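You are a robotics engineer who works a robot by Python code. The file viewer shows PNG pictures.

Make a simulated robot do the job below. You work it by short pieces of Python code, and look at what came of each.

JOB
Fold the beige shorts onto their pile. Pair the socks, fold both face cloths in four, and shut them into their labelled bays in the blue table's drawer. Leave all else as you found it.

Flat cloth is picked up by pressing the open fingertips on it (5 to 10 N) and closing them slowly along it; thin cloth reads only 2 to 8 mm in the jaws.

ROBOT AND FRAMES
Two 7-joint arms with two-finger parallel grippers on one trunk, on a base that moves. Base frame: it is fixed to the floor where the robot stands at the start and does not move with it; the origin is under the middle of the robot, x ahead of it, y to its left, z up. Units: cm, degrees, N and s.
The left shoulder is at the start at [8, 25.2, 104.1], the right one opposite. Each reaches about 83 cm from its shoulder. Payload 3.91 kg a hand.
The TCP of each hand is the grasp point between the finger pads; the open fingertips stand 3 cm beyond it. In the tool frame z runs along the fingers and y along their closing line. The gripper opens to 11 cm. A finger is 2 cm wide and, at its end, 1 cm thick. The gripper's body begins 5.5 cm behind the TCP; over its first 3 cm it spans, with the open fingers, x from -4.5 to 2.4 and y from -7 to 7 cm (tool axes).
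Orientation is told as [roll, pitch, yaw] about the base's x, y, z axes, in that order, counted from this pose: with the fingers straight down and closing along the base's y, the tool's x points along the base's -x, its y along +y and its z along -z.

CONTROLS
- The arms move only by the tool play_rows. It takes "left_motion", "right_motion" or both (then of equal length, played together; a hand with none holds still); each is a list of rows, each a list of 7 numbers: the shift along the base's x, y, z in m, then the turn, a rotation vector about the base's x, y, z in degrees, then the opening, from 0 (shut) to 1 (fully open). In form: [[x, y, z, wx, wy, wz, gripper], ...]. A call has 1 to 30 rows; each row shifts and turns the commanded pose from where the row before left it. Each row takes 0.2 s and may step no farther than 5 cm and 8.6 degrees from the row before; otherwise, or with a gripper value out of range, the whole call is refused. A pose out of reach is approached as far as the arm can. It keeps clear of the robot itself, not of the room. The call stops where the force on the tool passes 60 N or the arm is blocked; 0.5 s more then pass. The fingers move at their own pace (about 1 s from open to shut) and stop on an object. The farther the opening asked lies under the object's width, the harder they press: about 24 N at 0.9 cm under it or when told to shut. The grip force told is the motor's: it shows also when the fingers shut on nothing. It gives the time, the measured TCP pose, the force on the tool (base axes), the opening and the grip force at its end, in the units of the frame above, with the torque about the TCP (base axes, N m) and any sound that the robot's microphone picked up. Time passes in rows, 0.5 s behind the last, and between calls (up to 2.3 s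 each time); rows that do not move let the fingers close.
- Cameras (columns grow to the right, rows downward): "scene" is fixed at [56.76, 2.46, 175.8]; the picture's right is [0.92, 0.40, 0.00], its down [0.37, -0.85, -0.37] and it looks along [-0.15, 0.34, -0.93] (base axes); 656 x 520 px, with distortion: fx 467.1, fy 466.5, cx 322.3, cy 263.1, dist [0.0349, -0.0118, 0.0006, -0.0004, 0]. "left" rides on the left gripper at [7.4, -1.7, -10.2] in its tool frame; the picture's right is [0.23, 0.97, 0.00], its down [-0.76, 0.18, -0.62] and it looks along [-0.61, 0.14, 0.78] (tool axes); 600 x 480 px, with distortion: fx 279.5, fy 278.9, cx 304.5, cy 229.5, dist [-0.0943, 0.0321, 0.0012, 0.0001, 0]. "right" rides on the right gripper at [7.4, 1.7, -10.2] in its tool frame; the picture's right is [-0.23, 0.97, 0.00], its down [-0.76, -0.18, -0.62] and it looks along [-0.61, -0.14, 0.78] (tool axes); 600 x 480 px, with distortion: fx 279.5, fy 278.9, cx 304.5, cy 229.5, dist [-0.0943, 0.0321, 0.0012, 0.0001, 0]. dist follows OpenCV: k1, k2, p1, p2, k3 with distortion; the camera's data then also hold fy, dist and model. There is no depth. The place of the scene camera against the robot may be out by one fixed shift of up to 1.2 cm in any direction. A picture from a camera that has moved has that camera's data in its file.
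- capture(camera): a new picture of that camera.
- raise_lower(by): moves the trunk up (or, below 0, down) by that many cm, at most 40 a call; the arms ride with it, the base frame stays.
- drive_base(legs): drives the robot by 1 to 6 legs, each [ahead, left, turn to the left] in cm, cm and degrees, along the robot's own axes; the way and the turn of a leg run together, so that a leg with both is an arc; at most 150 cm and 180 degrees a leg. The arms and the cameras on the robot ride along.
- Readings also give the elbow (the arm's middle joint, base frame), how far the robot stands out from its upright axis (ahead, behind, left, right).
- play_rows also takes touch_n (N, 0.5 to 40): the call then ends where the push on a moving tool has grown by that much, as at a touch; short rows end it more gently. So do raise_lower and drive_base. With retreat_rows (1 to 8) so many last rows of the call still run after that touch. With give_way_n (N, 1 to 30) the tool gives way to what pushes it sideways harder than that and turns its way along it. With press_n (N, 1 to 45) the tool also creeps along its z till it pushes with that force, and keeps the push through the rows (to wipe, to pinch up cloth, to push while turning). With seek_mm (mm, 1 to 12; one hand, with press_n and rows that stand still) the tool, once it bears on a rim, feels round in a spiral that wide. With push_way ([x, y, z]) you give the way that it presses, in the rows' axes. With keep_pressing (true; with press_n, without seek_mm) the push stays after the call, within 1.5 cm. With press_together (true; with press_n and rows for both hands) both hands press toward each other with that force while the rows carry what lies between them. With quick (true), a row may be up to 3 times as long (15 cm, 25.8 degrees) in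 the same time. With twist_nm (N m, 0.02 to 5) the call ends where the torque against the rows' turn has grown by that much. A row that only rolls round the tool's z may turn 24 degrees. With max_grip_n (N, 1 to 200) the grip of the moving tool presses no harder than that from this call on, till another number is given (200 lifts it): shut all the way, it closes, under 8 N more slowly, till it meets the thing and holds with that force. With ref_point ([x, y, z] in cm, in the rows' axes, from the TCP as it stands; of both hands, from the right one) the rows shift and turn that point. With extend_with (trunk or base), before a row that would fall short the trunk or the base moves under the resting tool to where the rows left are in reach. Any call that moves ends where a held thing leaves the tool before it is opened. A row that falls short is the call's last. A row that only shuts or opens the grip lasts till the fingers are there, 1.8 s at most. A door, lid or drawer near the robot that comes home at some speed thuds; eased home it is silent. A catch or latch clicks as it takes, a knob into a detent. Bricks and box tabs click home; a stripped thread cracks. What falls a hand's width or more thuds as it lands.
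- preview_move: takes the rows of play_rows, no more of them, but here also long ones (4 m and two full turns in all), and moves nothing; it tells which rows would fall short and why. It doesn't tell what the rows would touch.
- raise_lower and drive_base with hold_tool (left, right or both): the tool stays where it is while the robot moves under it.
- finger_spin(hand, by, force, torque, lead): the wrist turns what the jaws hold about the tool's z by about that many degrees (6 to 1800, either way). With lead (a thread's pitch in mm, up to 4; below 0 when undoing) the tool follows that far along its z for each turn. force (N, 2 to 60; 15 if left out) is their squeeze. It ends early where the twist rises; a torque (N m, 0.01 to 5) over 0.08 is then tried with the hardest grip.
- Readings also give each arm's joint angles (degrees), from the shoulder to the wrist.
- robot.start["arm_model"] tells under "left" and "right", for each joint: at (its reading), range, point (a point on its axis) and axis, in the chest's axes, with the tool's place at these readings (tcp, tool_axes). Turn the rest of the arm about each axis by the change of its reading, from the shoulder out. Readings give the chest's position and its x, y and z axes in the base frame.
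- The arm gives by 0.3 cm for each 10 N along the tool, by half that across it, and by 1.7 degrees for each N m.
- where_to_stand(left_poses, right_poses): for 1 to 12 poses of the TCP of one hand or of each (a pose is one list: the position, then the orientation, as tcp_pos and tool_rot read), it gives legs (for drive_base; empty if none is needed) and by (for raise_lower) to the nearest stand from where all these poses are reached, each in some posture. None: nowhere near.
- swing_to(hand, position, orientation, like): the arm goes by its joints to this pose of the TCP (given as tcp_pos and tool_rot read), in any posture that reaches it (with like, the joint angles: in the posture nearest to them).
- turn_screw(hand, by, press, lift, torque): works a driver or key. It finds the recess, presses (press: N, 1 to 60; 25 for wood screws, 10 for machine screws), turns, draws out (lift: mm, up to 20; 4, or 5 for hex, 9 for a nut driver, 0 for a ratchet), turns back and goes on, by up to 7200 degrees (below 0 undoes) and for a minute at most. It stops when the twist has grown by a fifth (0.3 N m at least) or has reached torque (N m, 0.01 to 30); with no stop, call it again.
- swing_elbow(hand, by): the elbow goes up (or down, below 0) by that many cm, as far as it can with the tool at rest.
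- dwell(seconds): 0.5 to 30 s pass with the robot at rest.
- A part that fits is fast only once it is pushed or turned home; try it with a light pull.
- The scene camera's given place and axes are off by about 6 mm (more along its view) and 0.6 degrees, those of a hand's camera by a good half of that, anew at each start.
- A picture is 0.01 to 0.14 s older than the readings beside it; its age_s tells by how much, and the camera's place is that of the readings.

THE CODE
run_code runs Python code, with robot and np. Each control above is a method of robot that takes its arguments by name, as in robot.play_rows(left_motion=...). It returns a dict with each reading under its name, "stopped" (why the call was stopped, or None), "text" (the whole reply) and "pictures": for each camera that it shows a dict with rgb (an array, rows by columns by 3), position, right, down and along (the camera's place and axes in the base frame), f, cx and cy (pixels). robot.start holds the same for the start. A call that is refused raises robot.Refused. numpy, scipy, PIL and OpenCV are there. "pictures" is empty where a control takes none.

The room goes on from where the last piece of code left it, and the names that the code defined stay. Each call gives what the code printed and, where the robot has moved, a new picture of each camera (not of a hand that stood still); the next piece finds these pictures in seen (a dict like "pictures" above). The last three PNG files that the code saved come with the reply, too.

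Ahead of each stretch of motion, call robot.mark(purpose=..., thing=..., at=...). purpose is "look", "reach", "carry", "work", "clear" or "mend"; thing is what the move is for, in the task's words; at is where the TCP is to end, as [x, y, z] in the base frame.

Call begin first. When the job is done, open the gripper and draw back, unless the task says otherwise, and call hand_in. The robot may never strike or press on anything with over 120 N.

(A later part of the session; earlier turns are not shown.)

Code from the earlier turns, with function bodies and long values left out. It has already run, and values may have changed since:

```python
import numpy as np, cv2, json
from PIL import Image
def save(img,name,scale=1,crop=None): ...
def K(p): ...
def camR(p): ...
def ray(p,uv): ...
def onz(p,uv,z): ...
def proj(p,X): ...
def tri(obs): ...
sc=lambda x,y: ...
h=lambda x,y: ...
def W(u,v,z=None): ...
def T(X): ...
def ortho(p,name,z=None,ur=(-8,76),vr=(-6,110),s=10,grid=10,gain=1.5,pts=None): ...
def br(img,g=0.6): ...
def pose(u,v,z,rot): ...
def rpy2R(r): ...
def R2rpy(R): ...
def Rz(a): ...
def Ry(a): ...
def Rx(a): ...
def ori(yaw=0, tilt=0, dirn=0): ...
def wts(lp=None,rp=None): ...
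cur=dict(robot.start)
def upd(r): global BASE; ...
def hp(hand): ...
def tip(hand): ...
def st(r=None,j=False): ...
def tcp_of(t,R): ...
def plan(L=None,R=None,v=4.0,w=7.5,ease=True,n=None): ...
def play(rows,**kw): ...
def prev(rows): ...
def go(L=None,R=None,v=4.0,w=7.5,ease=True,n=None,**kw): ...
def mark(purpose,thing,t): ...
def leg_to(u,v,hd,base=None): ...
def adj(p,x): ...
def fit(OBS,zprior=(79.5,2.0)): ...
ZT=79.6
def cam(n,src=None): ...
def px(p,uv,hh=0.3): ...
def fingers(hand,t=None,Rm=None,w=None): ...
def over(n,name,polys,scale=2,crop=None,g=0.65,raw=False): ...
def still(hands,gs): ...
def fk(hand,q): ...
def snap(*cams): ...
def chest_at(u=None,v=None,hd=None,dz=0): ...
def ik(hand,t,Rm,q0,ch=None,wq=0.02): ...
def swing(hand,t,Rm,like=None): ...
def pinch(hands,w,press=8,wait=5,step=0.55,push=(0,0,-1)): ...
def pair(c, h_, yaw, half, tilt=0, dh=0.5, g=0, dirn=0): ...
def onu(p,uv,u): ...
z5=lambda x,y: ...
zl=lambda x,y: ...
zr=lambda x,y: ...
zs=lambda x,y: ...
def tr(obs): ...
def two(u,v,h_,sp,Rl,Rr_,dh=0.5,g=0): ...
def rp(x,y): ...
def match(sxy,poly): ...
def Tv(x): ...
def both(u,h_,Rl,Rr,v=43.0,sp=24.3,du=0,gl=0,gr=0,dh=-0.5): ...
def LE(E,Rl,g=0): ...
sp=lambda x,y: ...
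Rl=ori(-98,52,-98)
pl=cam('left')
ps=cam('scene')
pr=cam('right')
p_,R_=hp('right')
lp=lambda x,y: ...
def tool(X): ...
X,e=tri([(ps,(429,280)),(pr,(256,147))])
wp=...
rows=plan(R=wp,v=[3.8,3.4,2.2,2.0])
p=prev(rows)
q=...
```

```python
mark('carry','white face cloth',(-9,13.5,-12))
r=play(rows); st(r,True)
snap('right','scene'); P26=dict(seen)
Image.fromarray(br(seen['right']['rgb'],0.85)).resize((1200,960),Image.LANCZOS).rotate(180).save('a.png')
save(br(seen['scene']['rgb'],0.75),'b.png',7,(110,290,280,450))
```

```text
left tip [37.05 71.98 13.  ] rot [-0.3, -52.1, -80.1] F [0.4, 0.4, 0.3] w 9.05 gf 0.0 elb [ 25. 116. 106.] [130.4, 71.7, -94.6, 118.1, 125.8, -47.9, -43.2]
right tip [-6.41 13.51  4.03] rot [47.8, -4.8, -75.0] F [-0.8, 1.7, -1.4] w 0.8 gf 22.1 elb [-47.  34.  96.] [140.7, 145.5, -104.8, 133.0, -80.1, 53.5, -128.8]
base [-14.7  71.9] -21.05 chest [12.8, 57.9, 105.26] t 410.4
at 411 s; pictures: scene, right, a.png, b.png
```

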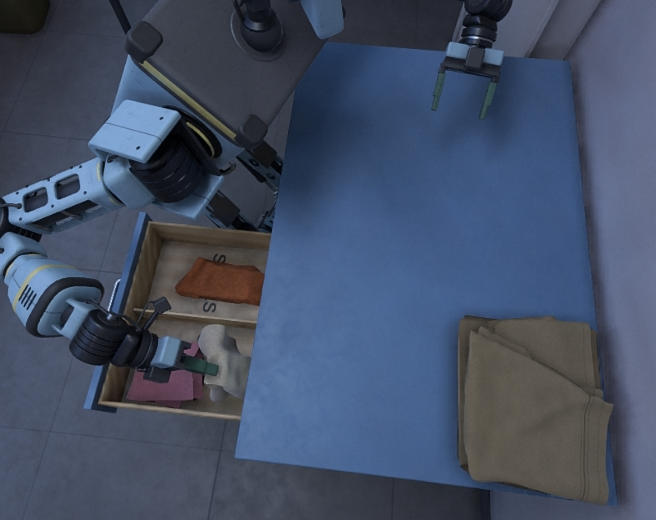

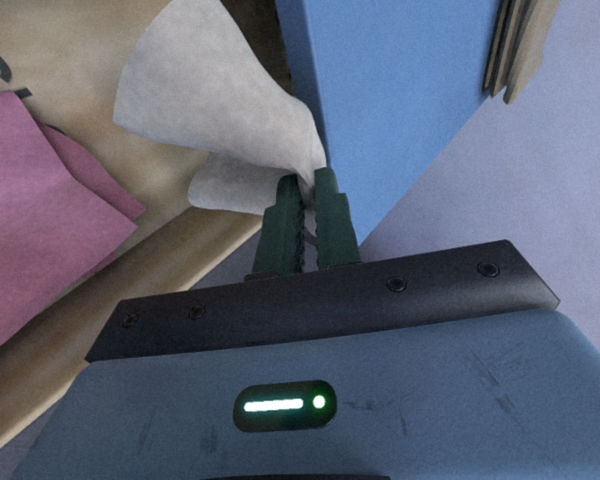

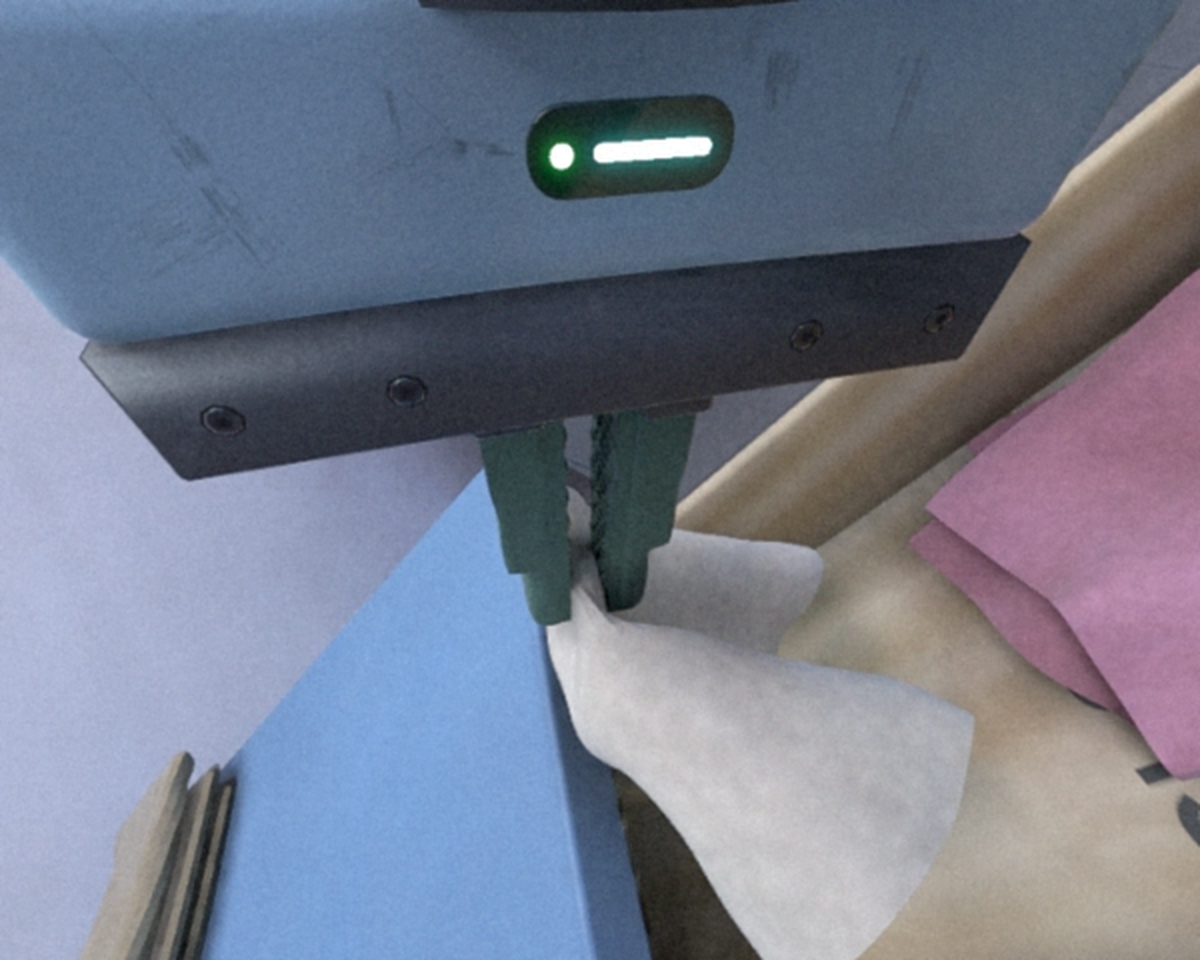

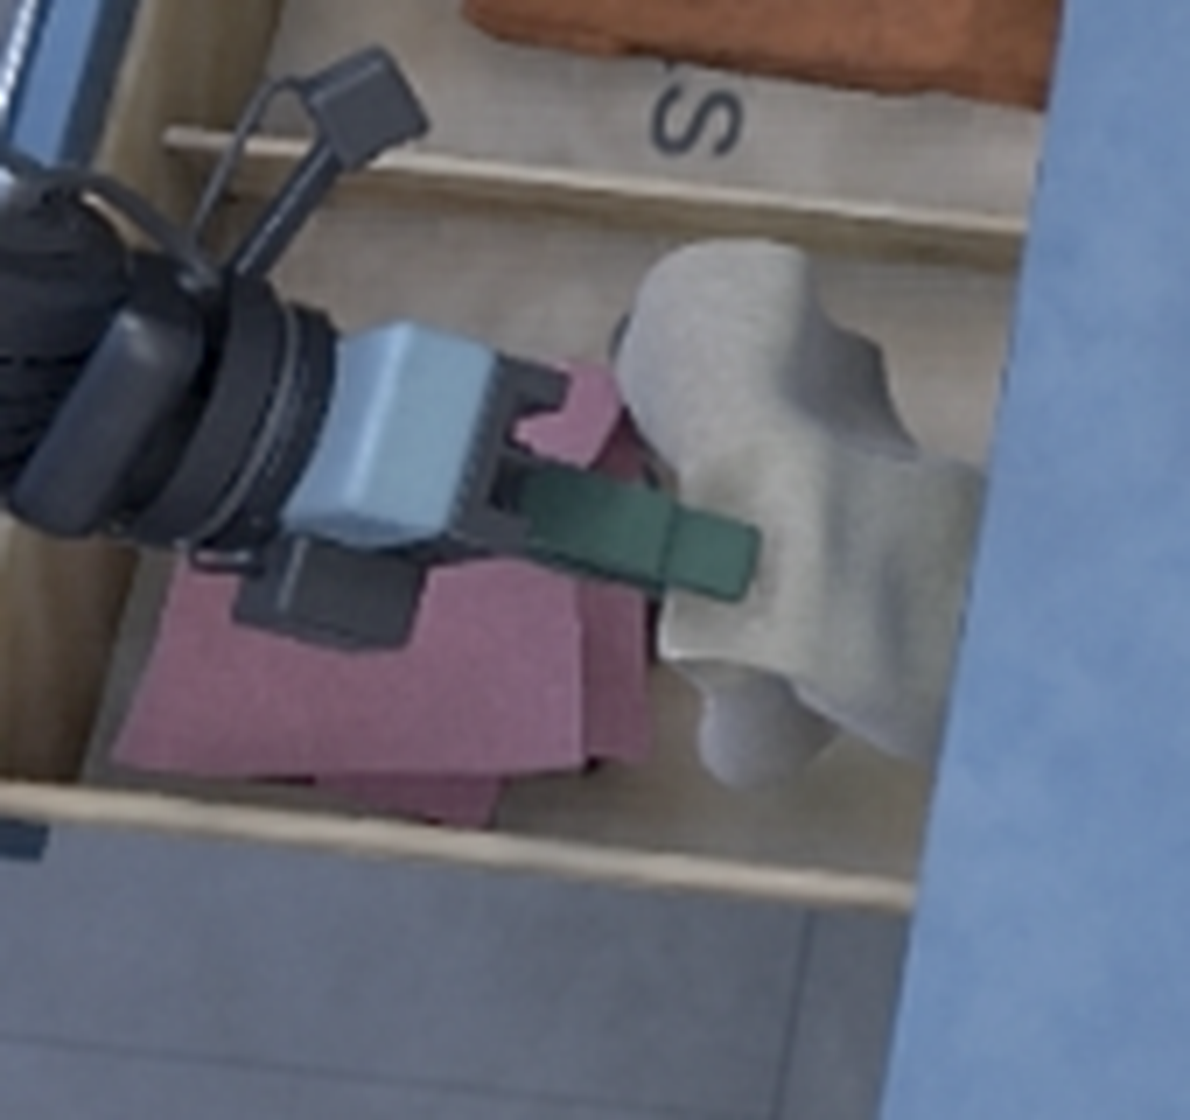

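```python
ps=cam('scene'); pr=cam('right')
sp=lambda x,y:(110+x/7-0.5,290+y/7-0.5); rp=lambda x,y:(600-x/2-0.5,480-y/2-0.5)
print('flare',tr([(ps,sp(725,775)),(pr,rp(820,560))]), tr([(ps,sp(700,730)),(pr,rp(815,595))]))
print('ridge end',tr([(ps,sp(615,375)),(pr,rp(972,715))]), tr([(ps,sp(660,265)),(pr,rp(950,830))]))
o,d_=ray(ps,sp(915,455)); print([ (T(o+d_*((ZT+hh-o[2])/d_[2]))[:2]).round(1) for hh in (-4,-8,-11)])
o,d_=ray(ps,sp(935,765)); print([ (T(o+d_*((ZT+hh-o[2])/d_[2]))[:2]).round(1) for hh in (-2,-4,-8)])
o,d_=ray(ps,sp(880,345)); print([ (T(o+d_*((ZT+hh-o[2])/d_[2]))[:2]).round(1) for hh in (-4,-8,-11)])
```

```text
flare (array([-8.2,  9.4, -9.6]), [0.24, 0.24]) (array([-8.3, 11. , -7.9]), [0.5, 0.5])
ridge end (array([-11.7,  19.5,  -0.9]), [0.35, 0.35]) (array([-10.6,  21.9,   1.3]), [0.85, 0.85])
[array([-2.9, 18.9]), array([-3.7, 19.5]), array([-4.2, 20. ])]
[array([-0.4, 10. ]), array([-0.7, 10.1]), array([-1.4, 10.4])]
[array([-4.6, 22.1]), array([-5.4, 22.8]), array([-6. , 23.4])]
at 411 s; pictures: none, as the robot has not moved
```

```python
wp=[((-5.0,13.7,1.6),ori(-90,46,-7),0),((-5.3,13.8,0.0),ori(-90,45,-7),0),((-8.3,13.8,-1.6),ori(-90,45,-7),0),((-11.2,13.8,-5.2),ori(-90,45,-7),0)]
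rows=plan(R=wp,v=[1.2,1.0,1.5,1.5]); p=prev(rows)
if 'every row' in p['text']:
    r=play(rows); st(r,True)
    snap('right','scene'); P27=dict(seen)
    Image.fromarray(br(seen['right']['rgb'],0.85)).resize((1200,960),Image.LANCZOS).rotate(180).save('a.png')
    save(br(seen['scene']['rgb'],0.75),'b.png',7,(110,290,280,450))
```

```text
preview 11 rows: every row is in reach
left tip [37.05 71.98 13.02] rot [-0.3, -52.1, -80.1] F [0.6, 0.3, 0.4] w 9.05 gf 0.1 elb [ 25. 116. 106.] [130.4, 71.7, -94.7, 118.1, 125.8, -47.9, -43.2]
right tip [-11.21  13.79  -5.25] rot [44.7, -4.9, -74.5] F [-1.0, 2.1, -0.9] w 0.8 gf 22.9 elb [-48.  34. 103.] [123.6, 143.6, -118.8, 126.0, -69.0, 31.9, -152.0]
base [-14.7  71.9] -21.05 chest [12.79, 57.89, 105.27] t 414.3
at 414 s; pictures: scene, right, a.png, b.png
```

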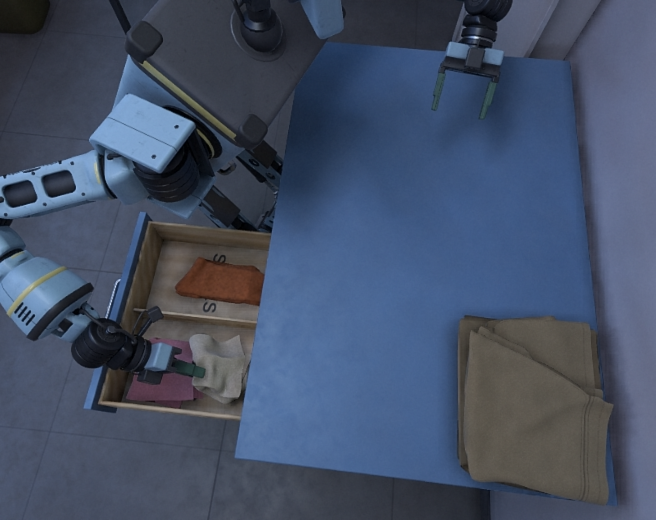

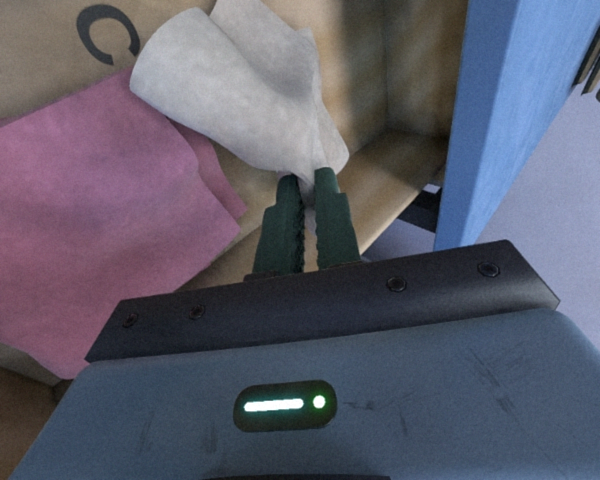

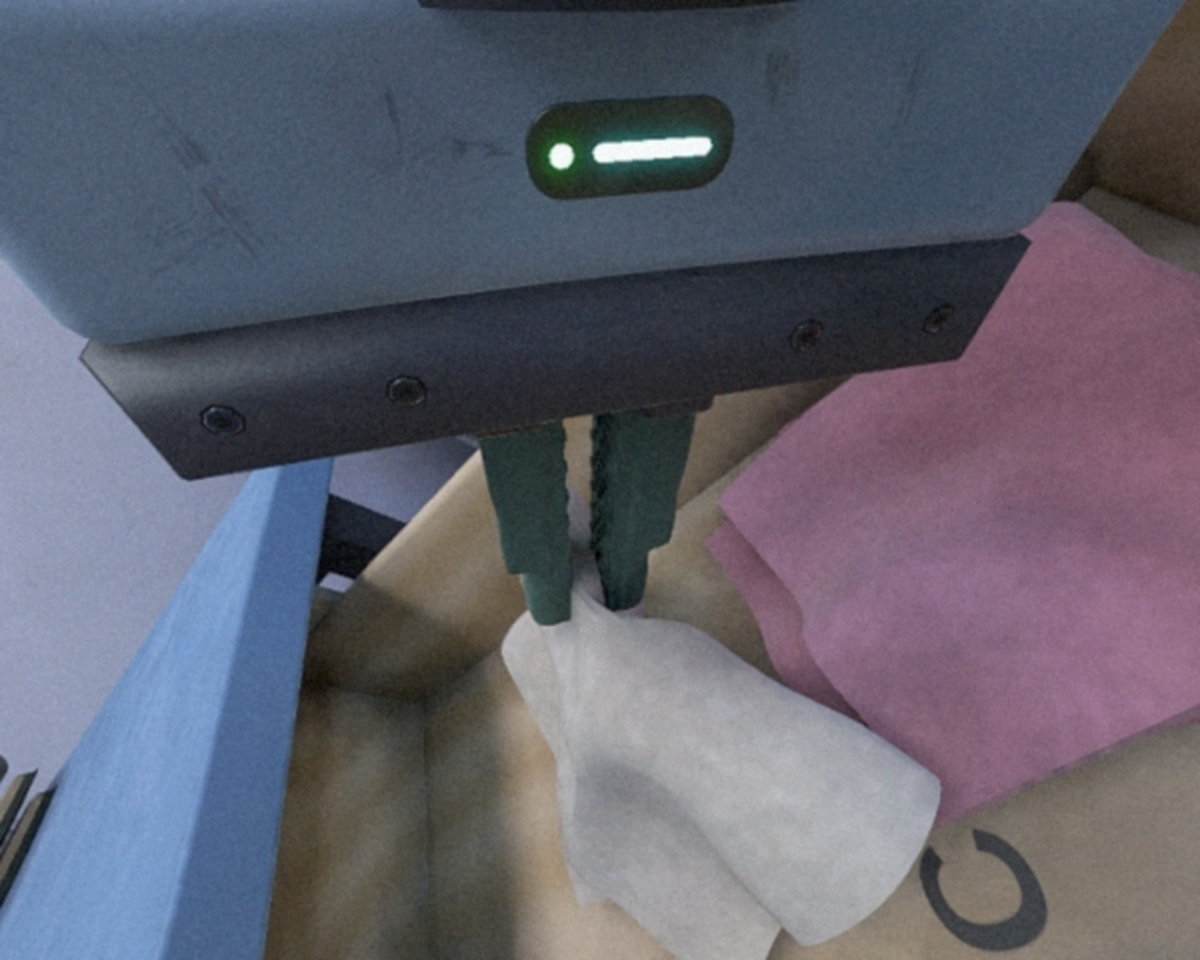

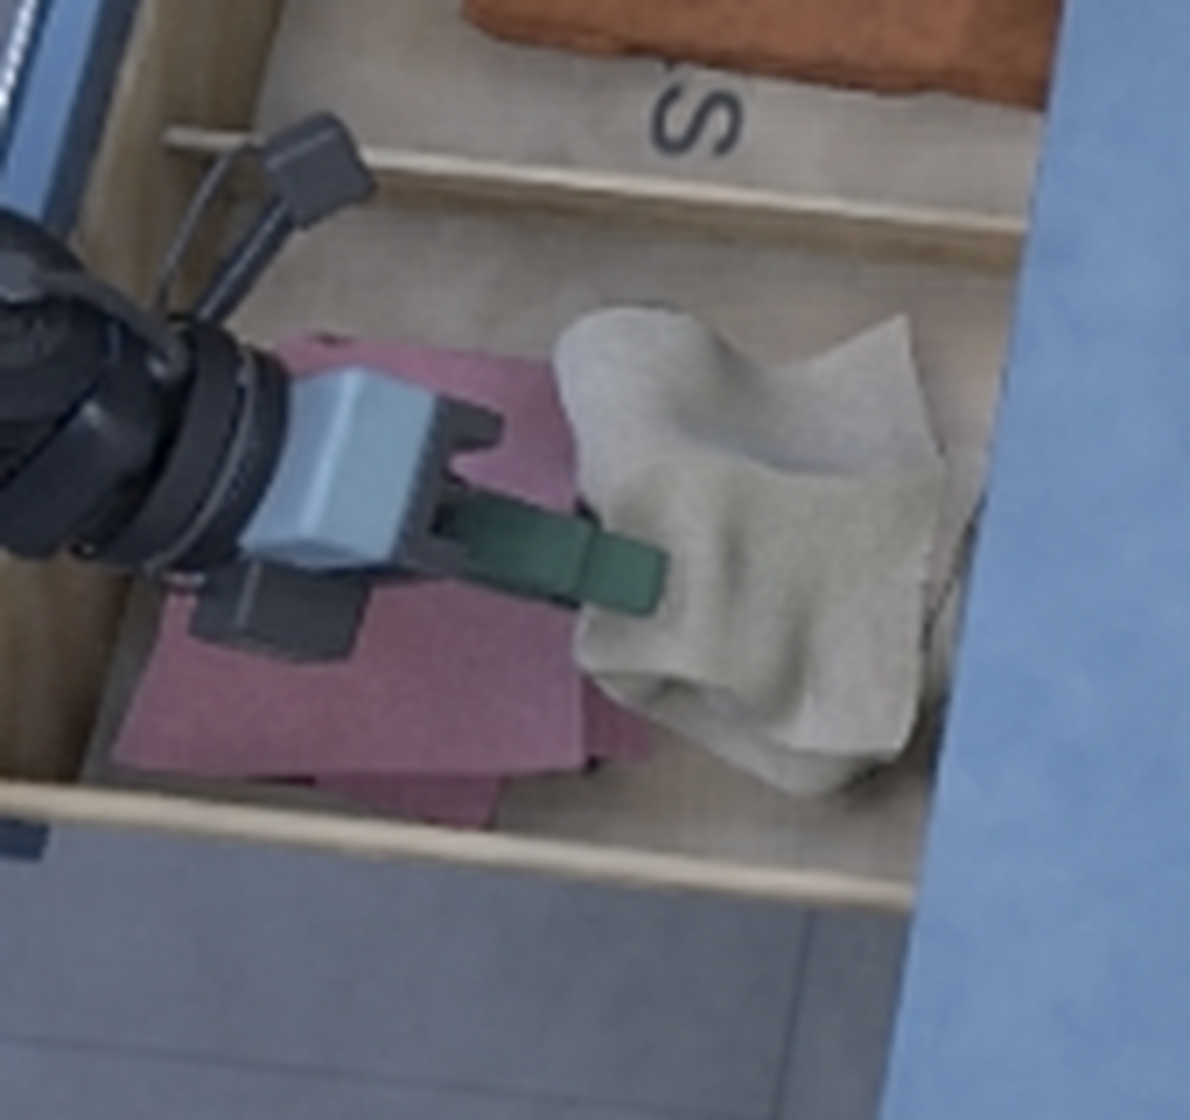

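```python
wp=[((-13.6,13.8,-7.6),ori(-90,44,-7),0),((-14.8,13.8,-10.0),ori(-90,42,-7),0)]
rows=plan(R=wp,v=1.2); p=prev(rows)
if 'every row' in p['text']:
    r=play(rows); st(r,True)
    snap('right','scene'); P28=dict(seen)
    Image.fromarray(br(seen['right']['rgb'],0.85)).resize((1200,960),Image.LANCZOS).rotate(180).save('a.png')
    save(br(seen['scene']['rgb'],0.75),'b.png',7,(110,290,280,450))
```

```text
preview 7 rows: every row is in reach
left tip [37.05 71.99 13.  ] rot [-0.3, -52.1, -80.1] F [0.4, 0.1, 0.3] w 9.05 gf 0.1 elb [ 25. 116. 106.] [130.4, 71.7, -94.7, 118.1, 125.8, -47.9, -43.2]
right tip [-14.81  13.78  -9.95] rot [42.1, -4.8, -74.3] F [-0.2, 1.7, -0.1] w 0.8 gf 22.7 elb [-48.  35. 101.] [127.0, 145.4, -125.7, 120.0, -68.4, 33.2, -160.7]
base [-14.7  71.9] -21.05 chest [12.8, 57.9, 105.26] t 416.0
at 416 s; pictures: scene, right, a.png, b.png
```

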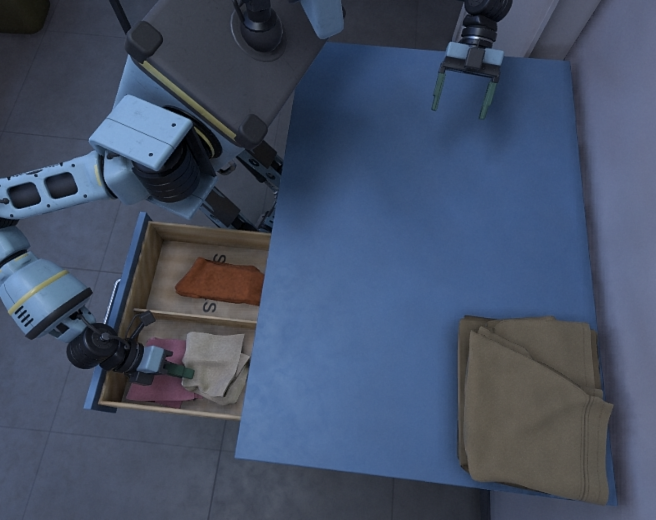

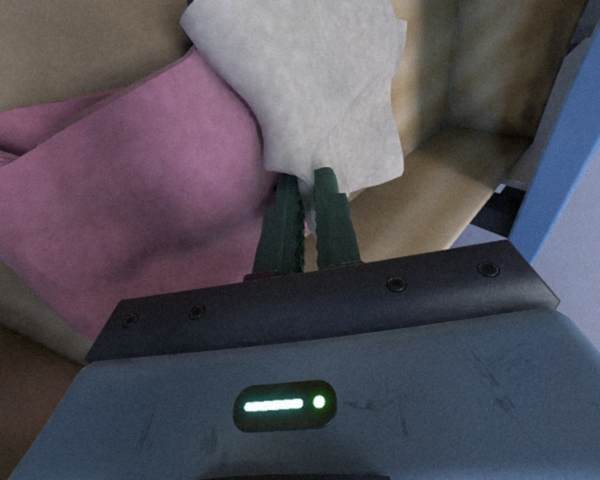

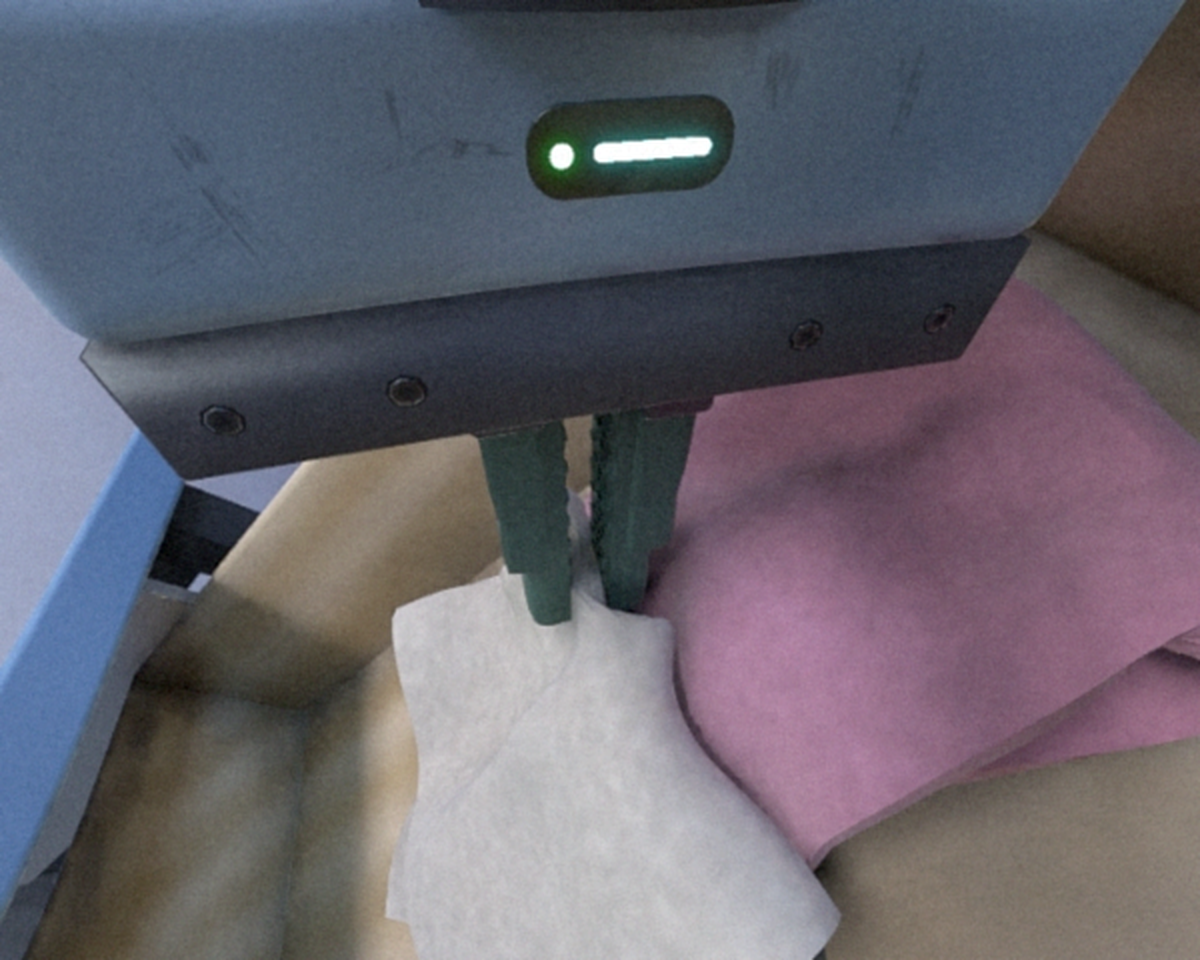

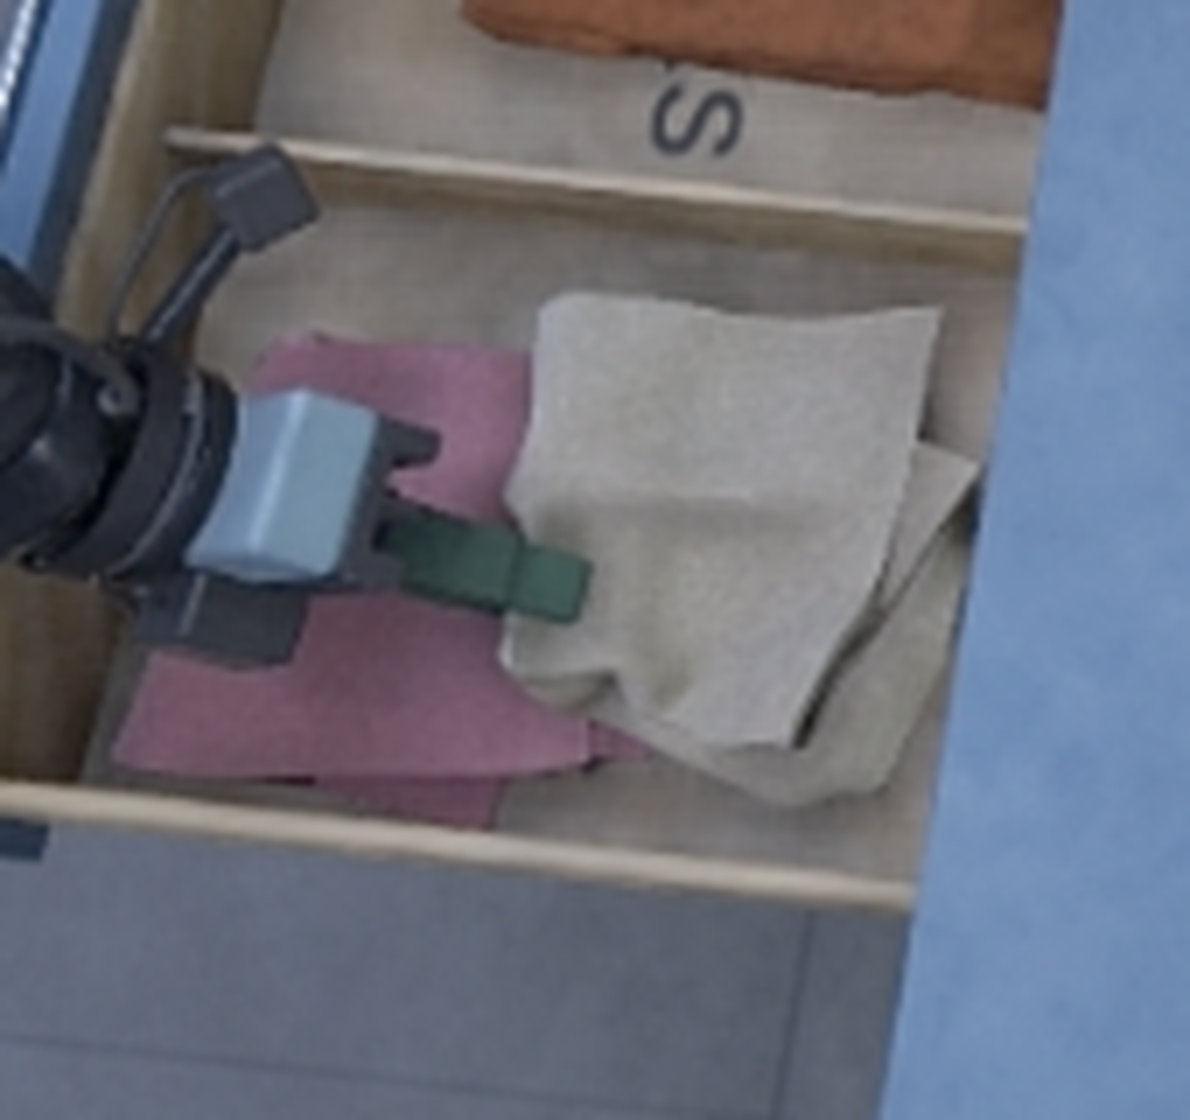

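```python
t0=tip('right'); ax=Tv(hp('right')[1][:,2])
wp=[(tuple(t0+[0.3,0,0.4]),None,2.4),(tuple(t0+[0.3,0,0.45]),None,2.4),(tuple(t0+[0.3,0,0.5]-ax*3.2),None,2.4),((-15.5,15,-3.5),ori(-90,28,-5),2.4),((-13,16.5,-1.5),ori(-90,14,0),3)]
rows=plan(R=wp,v=[0.25,0.3,1.3,2.0,2.0],ease=False); p=prev(rows)
if 'every row' in p['text']:
    mark('clear','white face cloth',(-13,16.5,-1.5))
    r=play(rows); st(r,True)
    snap('right','scene'); P29=dict(seen)
    Image.fromarray(br(seen['right']['rgb'],0.85)).resize((1200,960),Image.LANCZOS).rotate(180).save('a.png')
    save(br(seen['scene']['rgb'],0.75),'b.png',7,(110,290,280,450))
    ortho(cam('right'),'c.png',z=ZT-12.6,ur=(-30,8),vr=(3,30),s=30,grid=5,gain=1.2)
```

```text
preview 9 rows: every row is in reach
left tip [37.05 71.97 13.01] rot [-0.3, -52.1, -80.1] F [0.3, 0.3, 0.3] w 9.05 gf 0.2 elb [ 25. 116. 106.] [130.6, 71.7, -94.6, 118.1, 125.8, -48.0, -43.1]
right tip [-13.07  16.53  -1.52] rot [13.7, 0.0, -72.5] F [0.3, 1.2, -0.3] w 3.0 gf 0.1 elb [-38.  26. 121.] [71.9, 135.3, -81.3, 136.7, -77.5, 31.6, -114.9]
base [-14.7  71.9] -21.05 chest [12.79, 57.9, 105.2] t 418.3
at 418 s; pictures: scene, right, a.png, b.png, c.png
```

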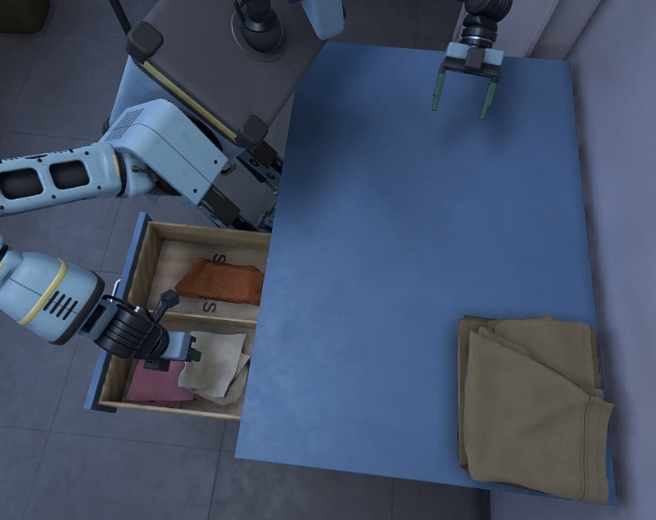

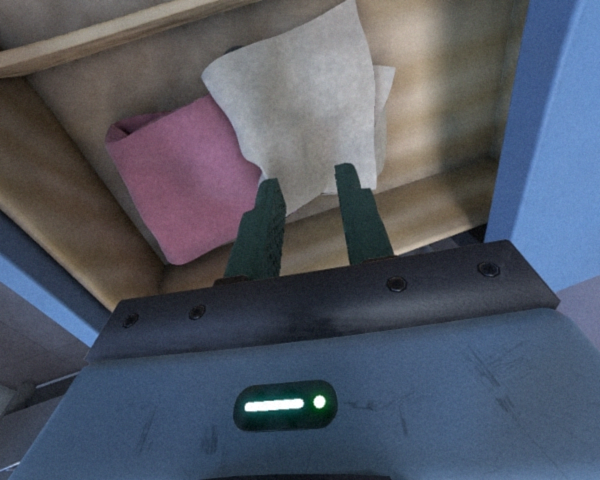

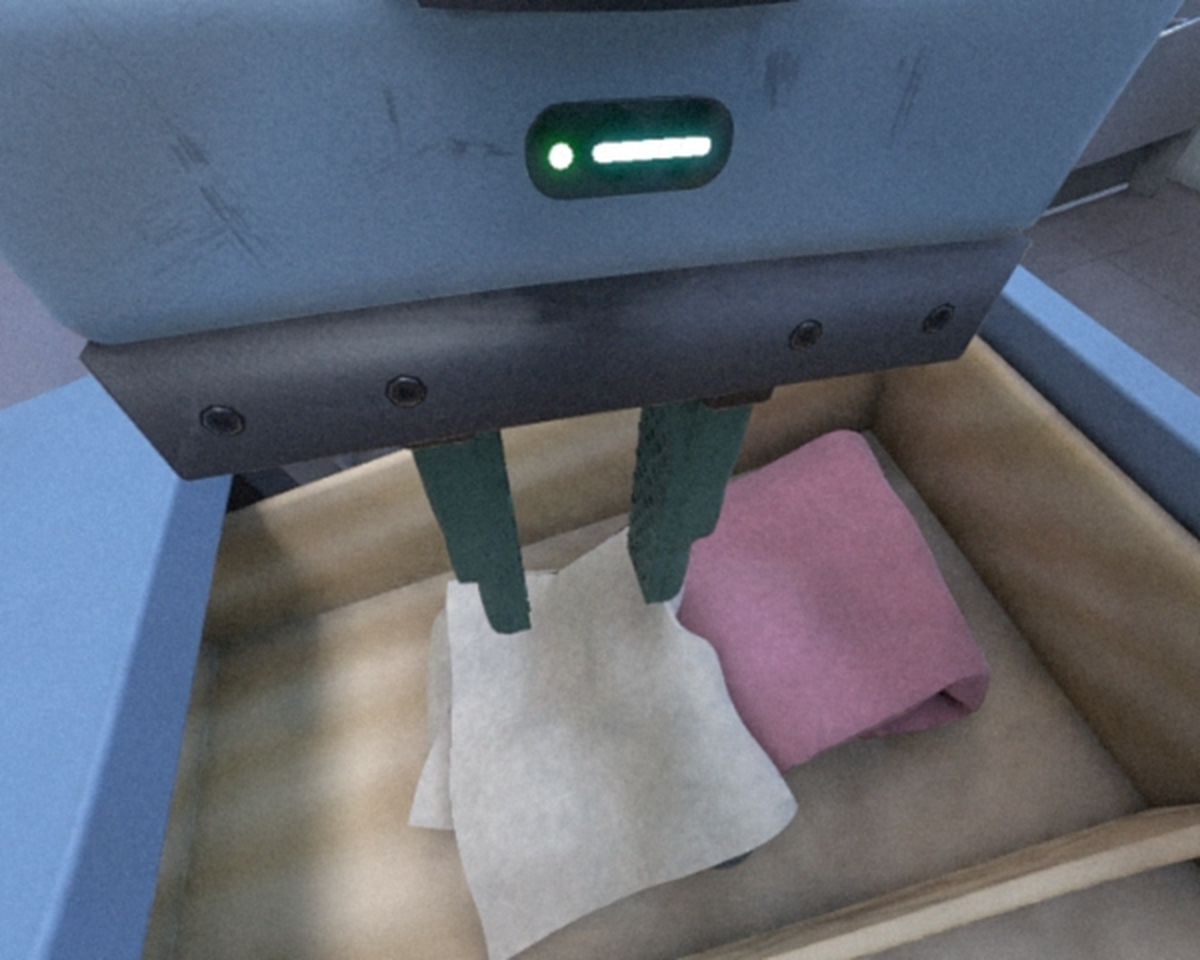

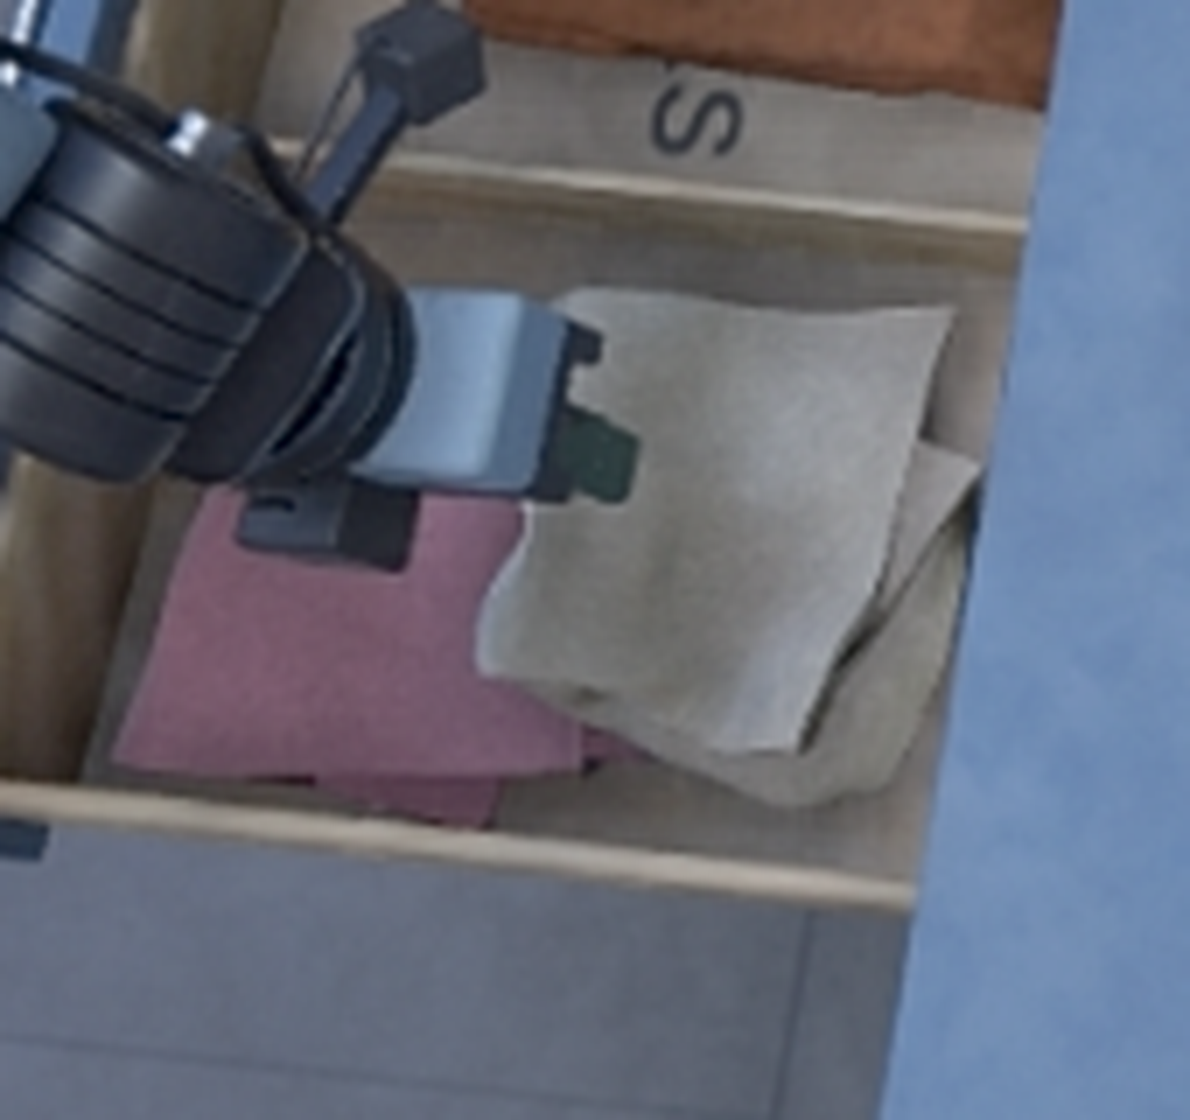

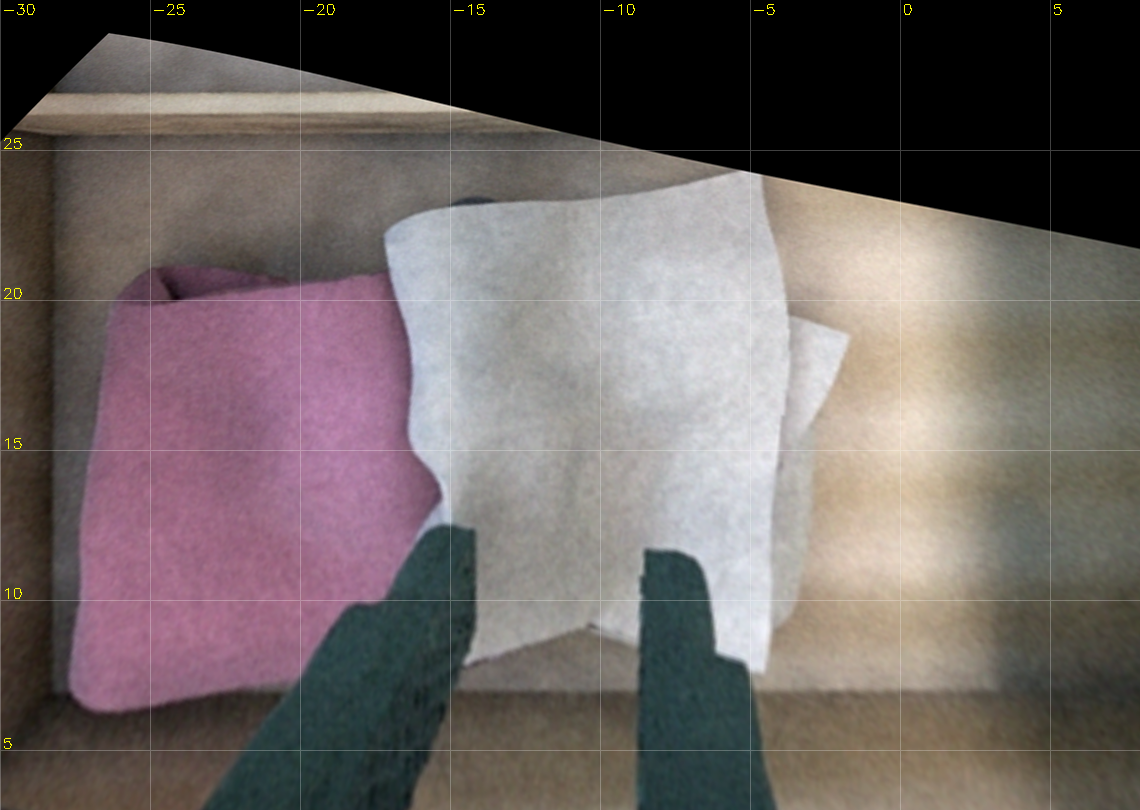

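```python
def enh(a,lo,hi): return (255*np.clip((np.asarray(a,float)-lo)/(hi-lo),0,1)).astype(np.uint8)
acc=[];accs=[]
for i in range(4):
    snap('right','scene'); acc.append(seen['right']['rgb'].astype(float)); accs.append(seen['scene']['rgb'].astype(float))
ar=np.mean(acc,0); as_=np.mean(accs,0)
Image.fromarray(enh(ar,50,220)).crop((320,0,430,210)).resize((660,1260),Image.LANCZOS).save('a.png')
Image.fromarray(enh(as_,30,160)).crop((172,322,258,412)).resize((1118,1170),Image.BICUBIC).save('b.png')
Image.fromarray(enh(P27['right']['rgb'],50,230)).crop((120,0,380,200)).resize((1300,1000),Image.LANCZOS).save('c.png')
```

```text
at 418 s; pictures: a.png, b.png, c.png
```

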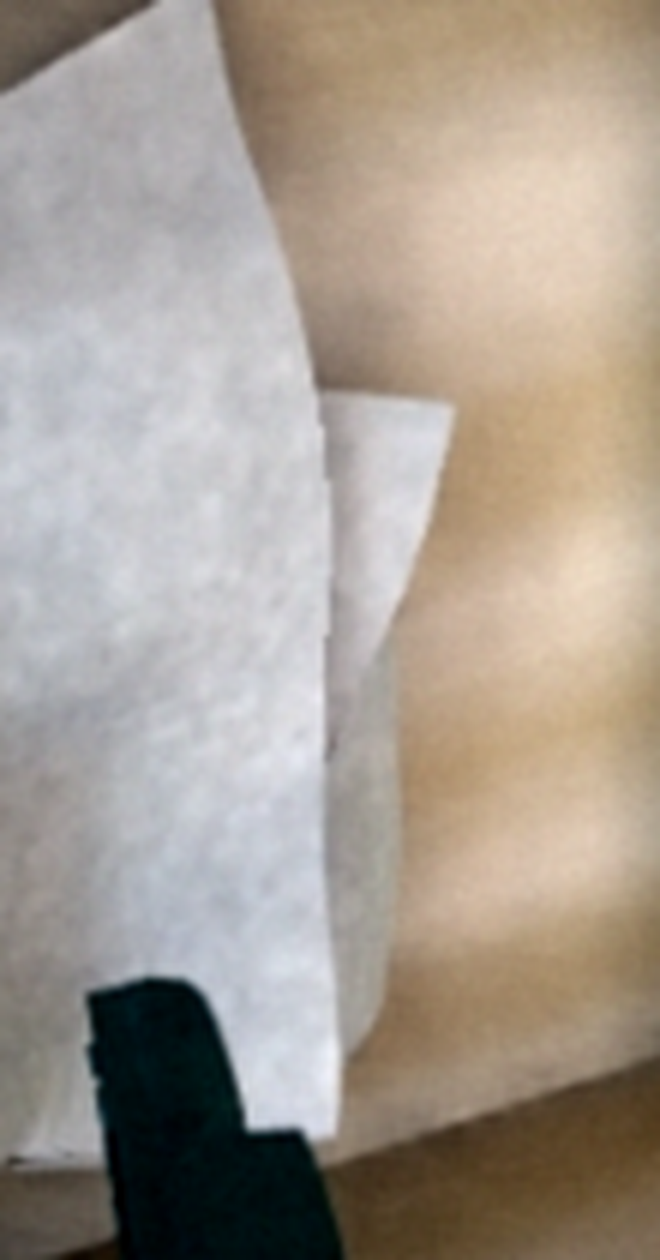

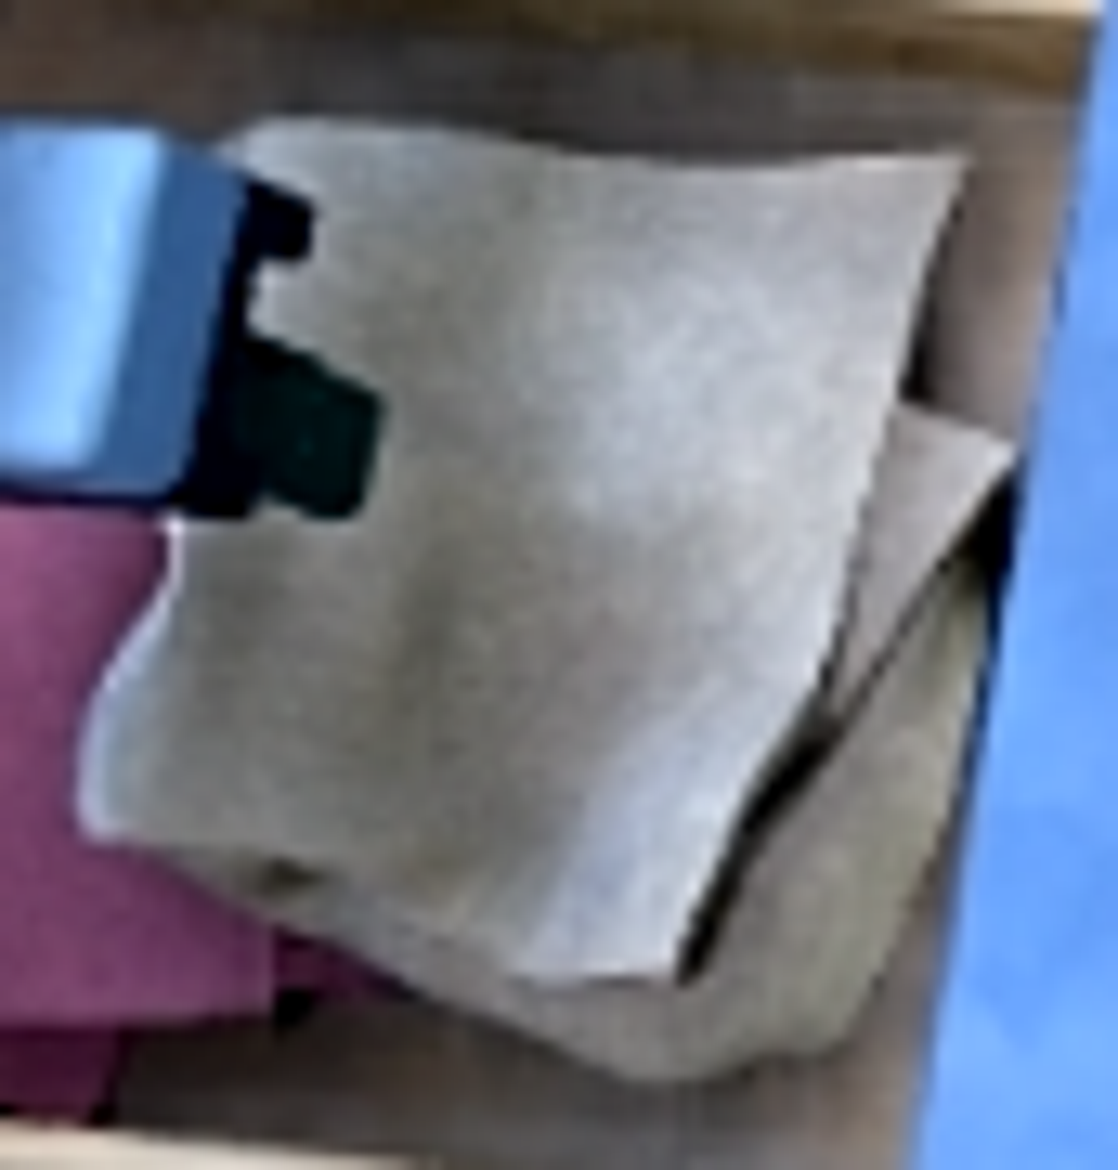

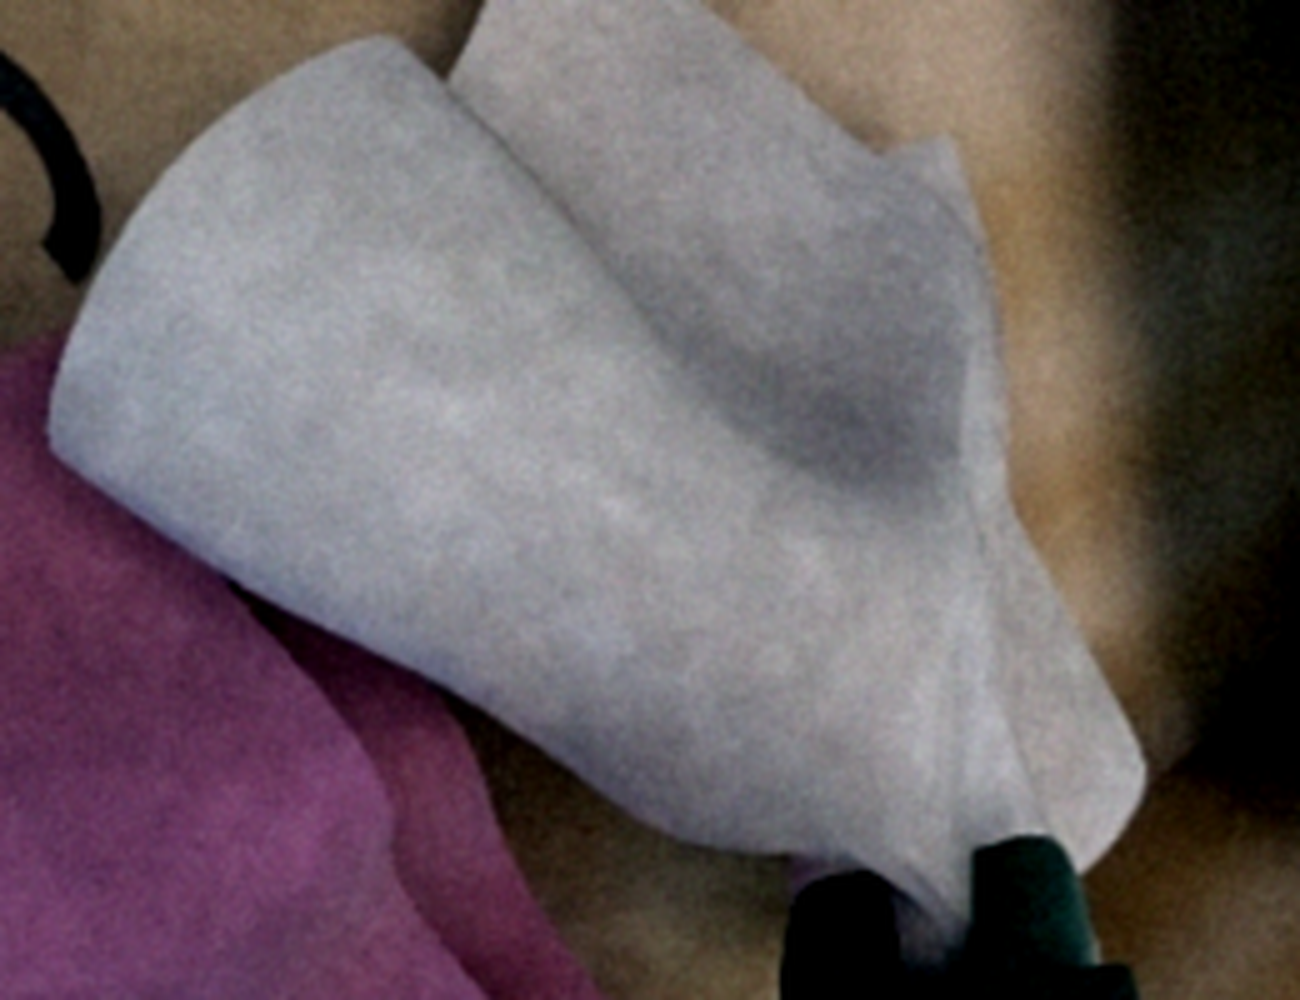

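```python
Rs=ori(-90,32,0)
wp=[((-10.5,16.4,-7.5),ori(-90,28,0),0),((-9.2,16.3,-11.3),Rs,0)]
rows=plan(R=wp,v=[2.0,1.4]); p=prev(rows)
p2=prev(plan(R=wp+[((-2.8,16.3,-11.9),Rs,0)],v=2))
if 'every row' in p['text'] and 'every row' in p2['text']:
    mark('carry','white face cloth (to the back of its bay)',(-2.8,16.3,-11.9))
    r=play(rows); st(r,True)
    r=play({'right':[[0,0,-0.002,0,0,0,0]]+[[0]*7]*3},press_n=3.5,push_way=[0,0,-1]); st(r)
    snap('right','scene')
    Image.fromarray(br(seen['right']['rgb'],0.85)).resize((1200,960),Image.LANCZOS).rotate(180).save('a.png')
    save(br(seen['scene']['rgb'],0.75),'b.png',6,(110,290,280,450))
```

```text
preview 8 rows: every row is in reach
preview 10 rows: every row is in reach
left tip [37.07 71.97 12.99] rot [-0.3, -52.1, -80.1] F [0.5, 0.3, 0.2] w 9.05 gf 0.1 elb [ 25. 116. 106.] [130.6, 71.7, -94.6, 118.1, 125.8, -47.9, -43.1]
right tip [ -9.05  16.26 -11.26] rot [32.1, 0.1, -72.6] F [-0.4, 1.4, -0.5] w 0.0 gf 17.8 elb [-38.  21. 112.] [84.7, 119.5, -108.5, 126.9, -76.7, 6.4, -129.3]
base [-14.7  71.9] -21.05 chest [12.82, 57.9, 105.2] t 420.2
left tip [37.05 71.99 13.  ] rot [-0.3, -52.1, -80.1] F [0.4, 0.2, 0.2] w 9.05 gf 0.0 elb [ 25. 116. 106.] 
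right tip [ -9.13  16.27 -11.85] rot [32.1, 0.0, -72.6] F [-0.2, 1.5, 1.4] w 0.0 gf 17.9 elb [-38.  21. 112.] 
base [-14.7  71.9] -21.05 chest [12.79, 57.91, 105.2] t 421.2
at 421 s; pictures: scene, right, a.png, b.png
```

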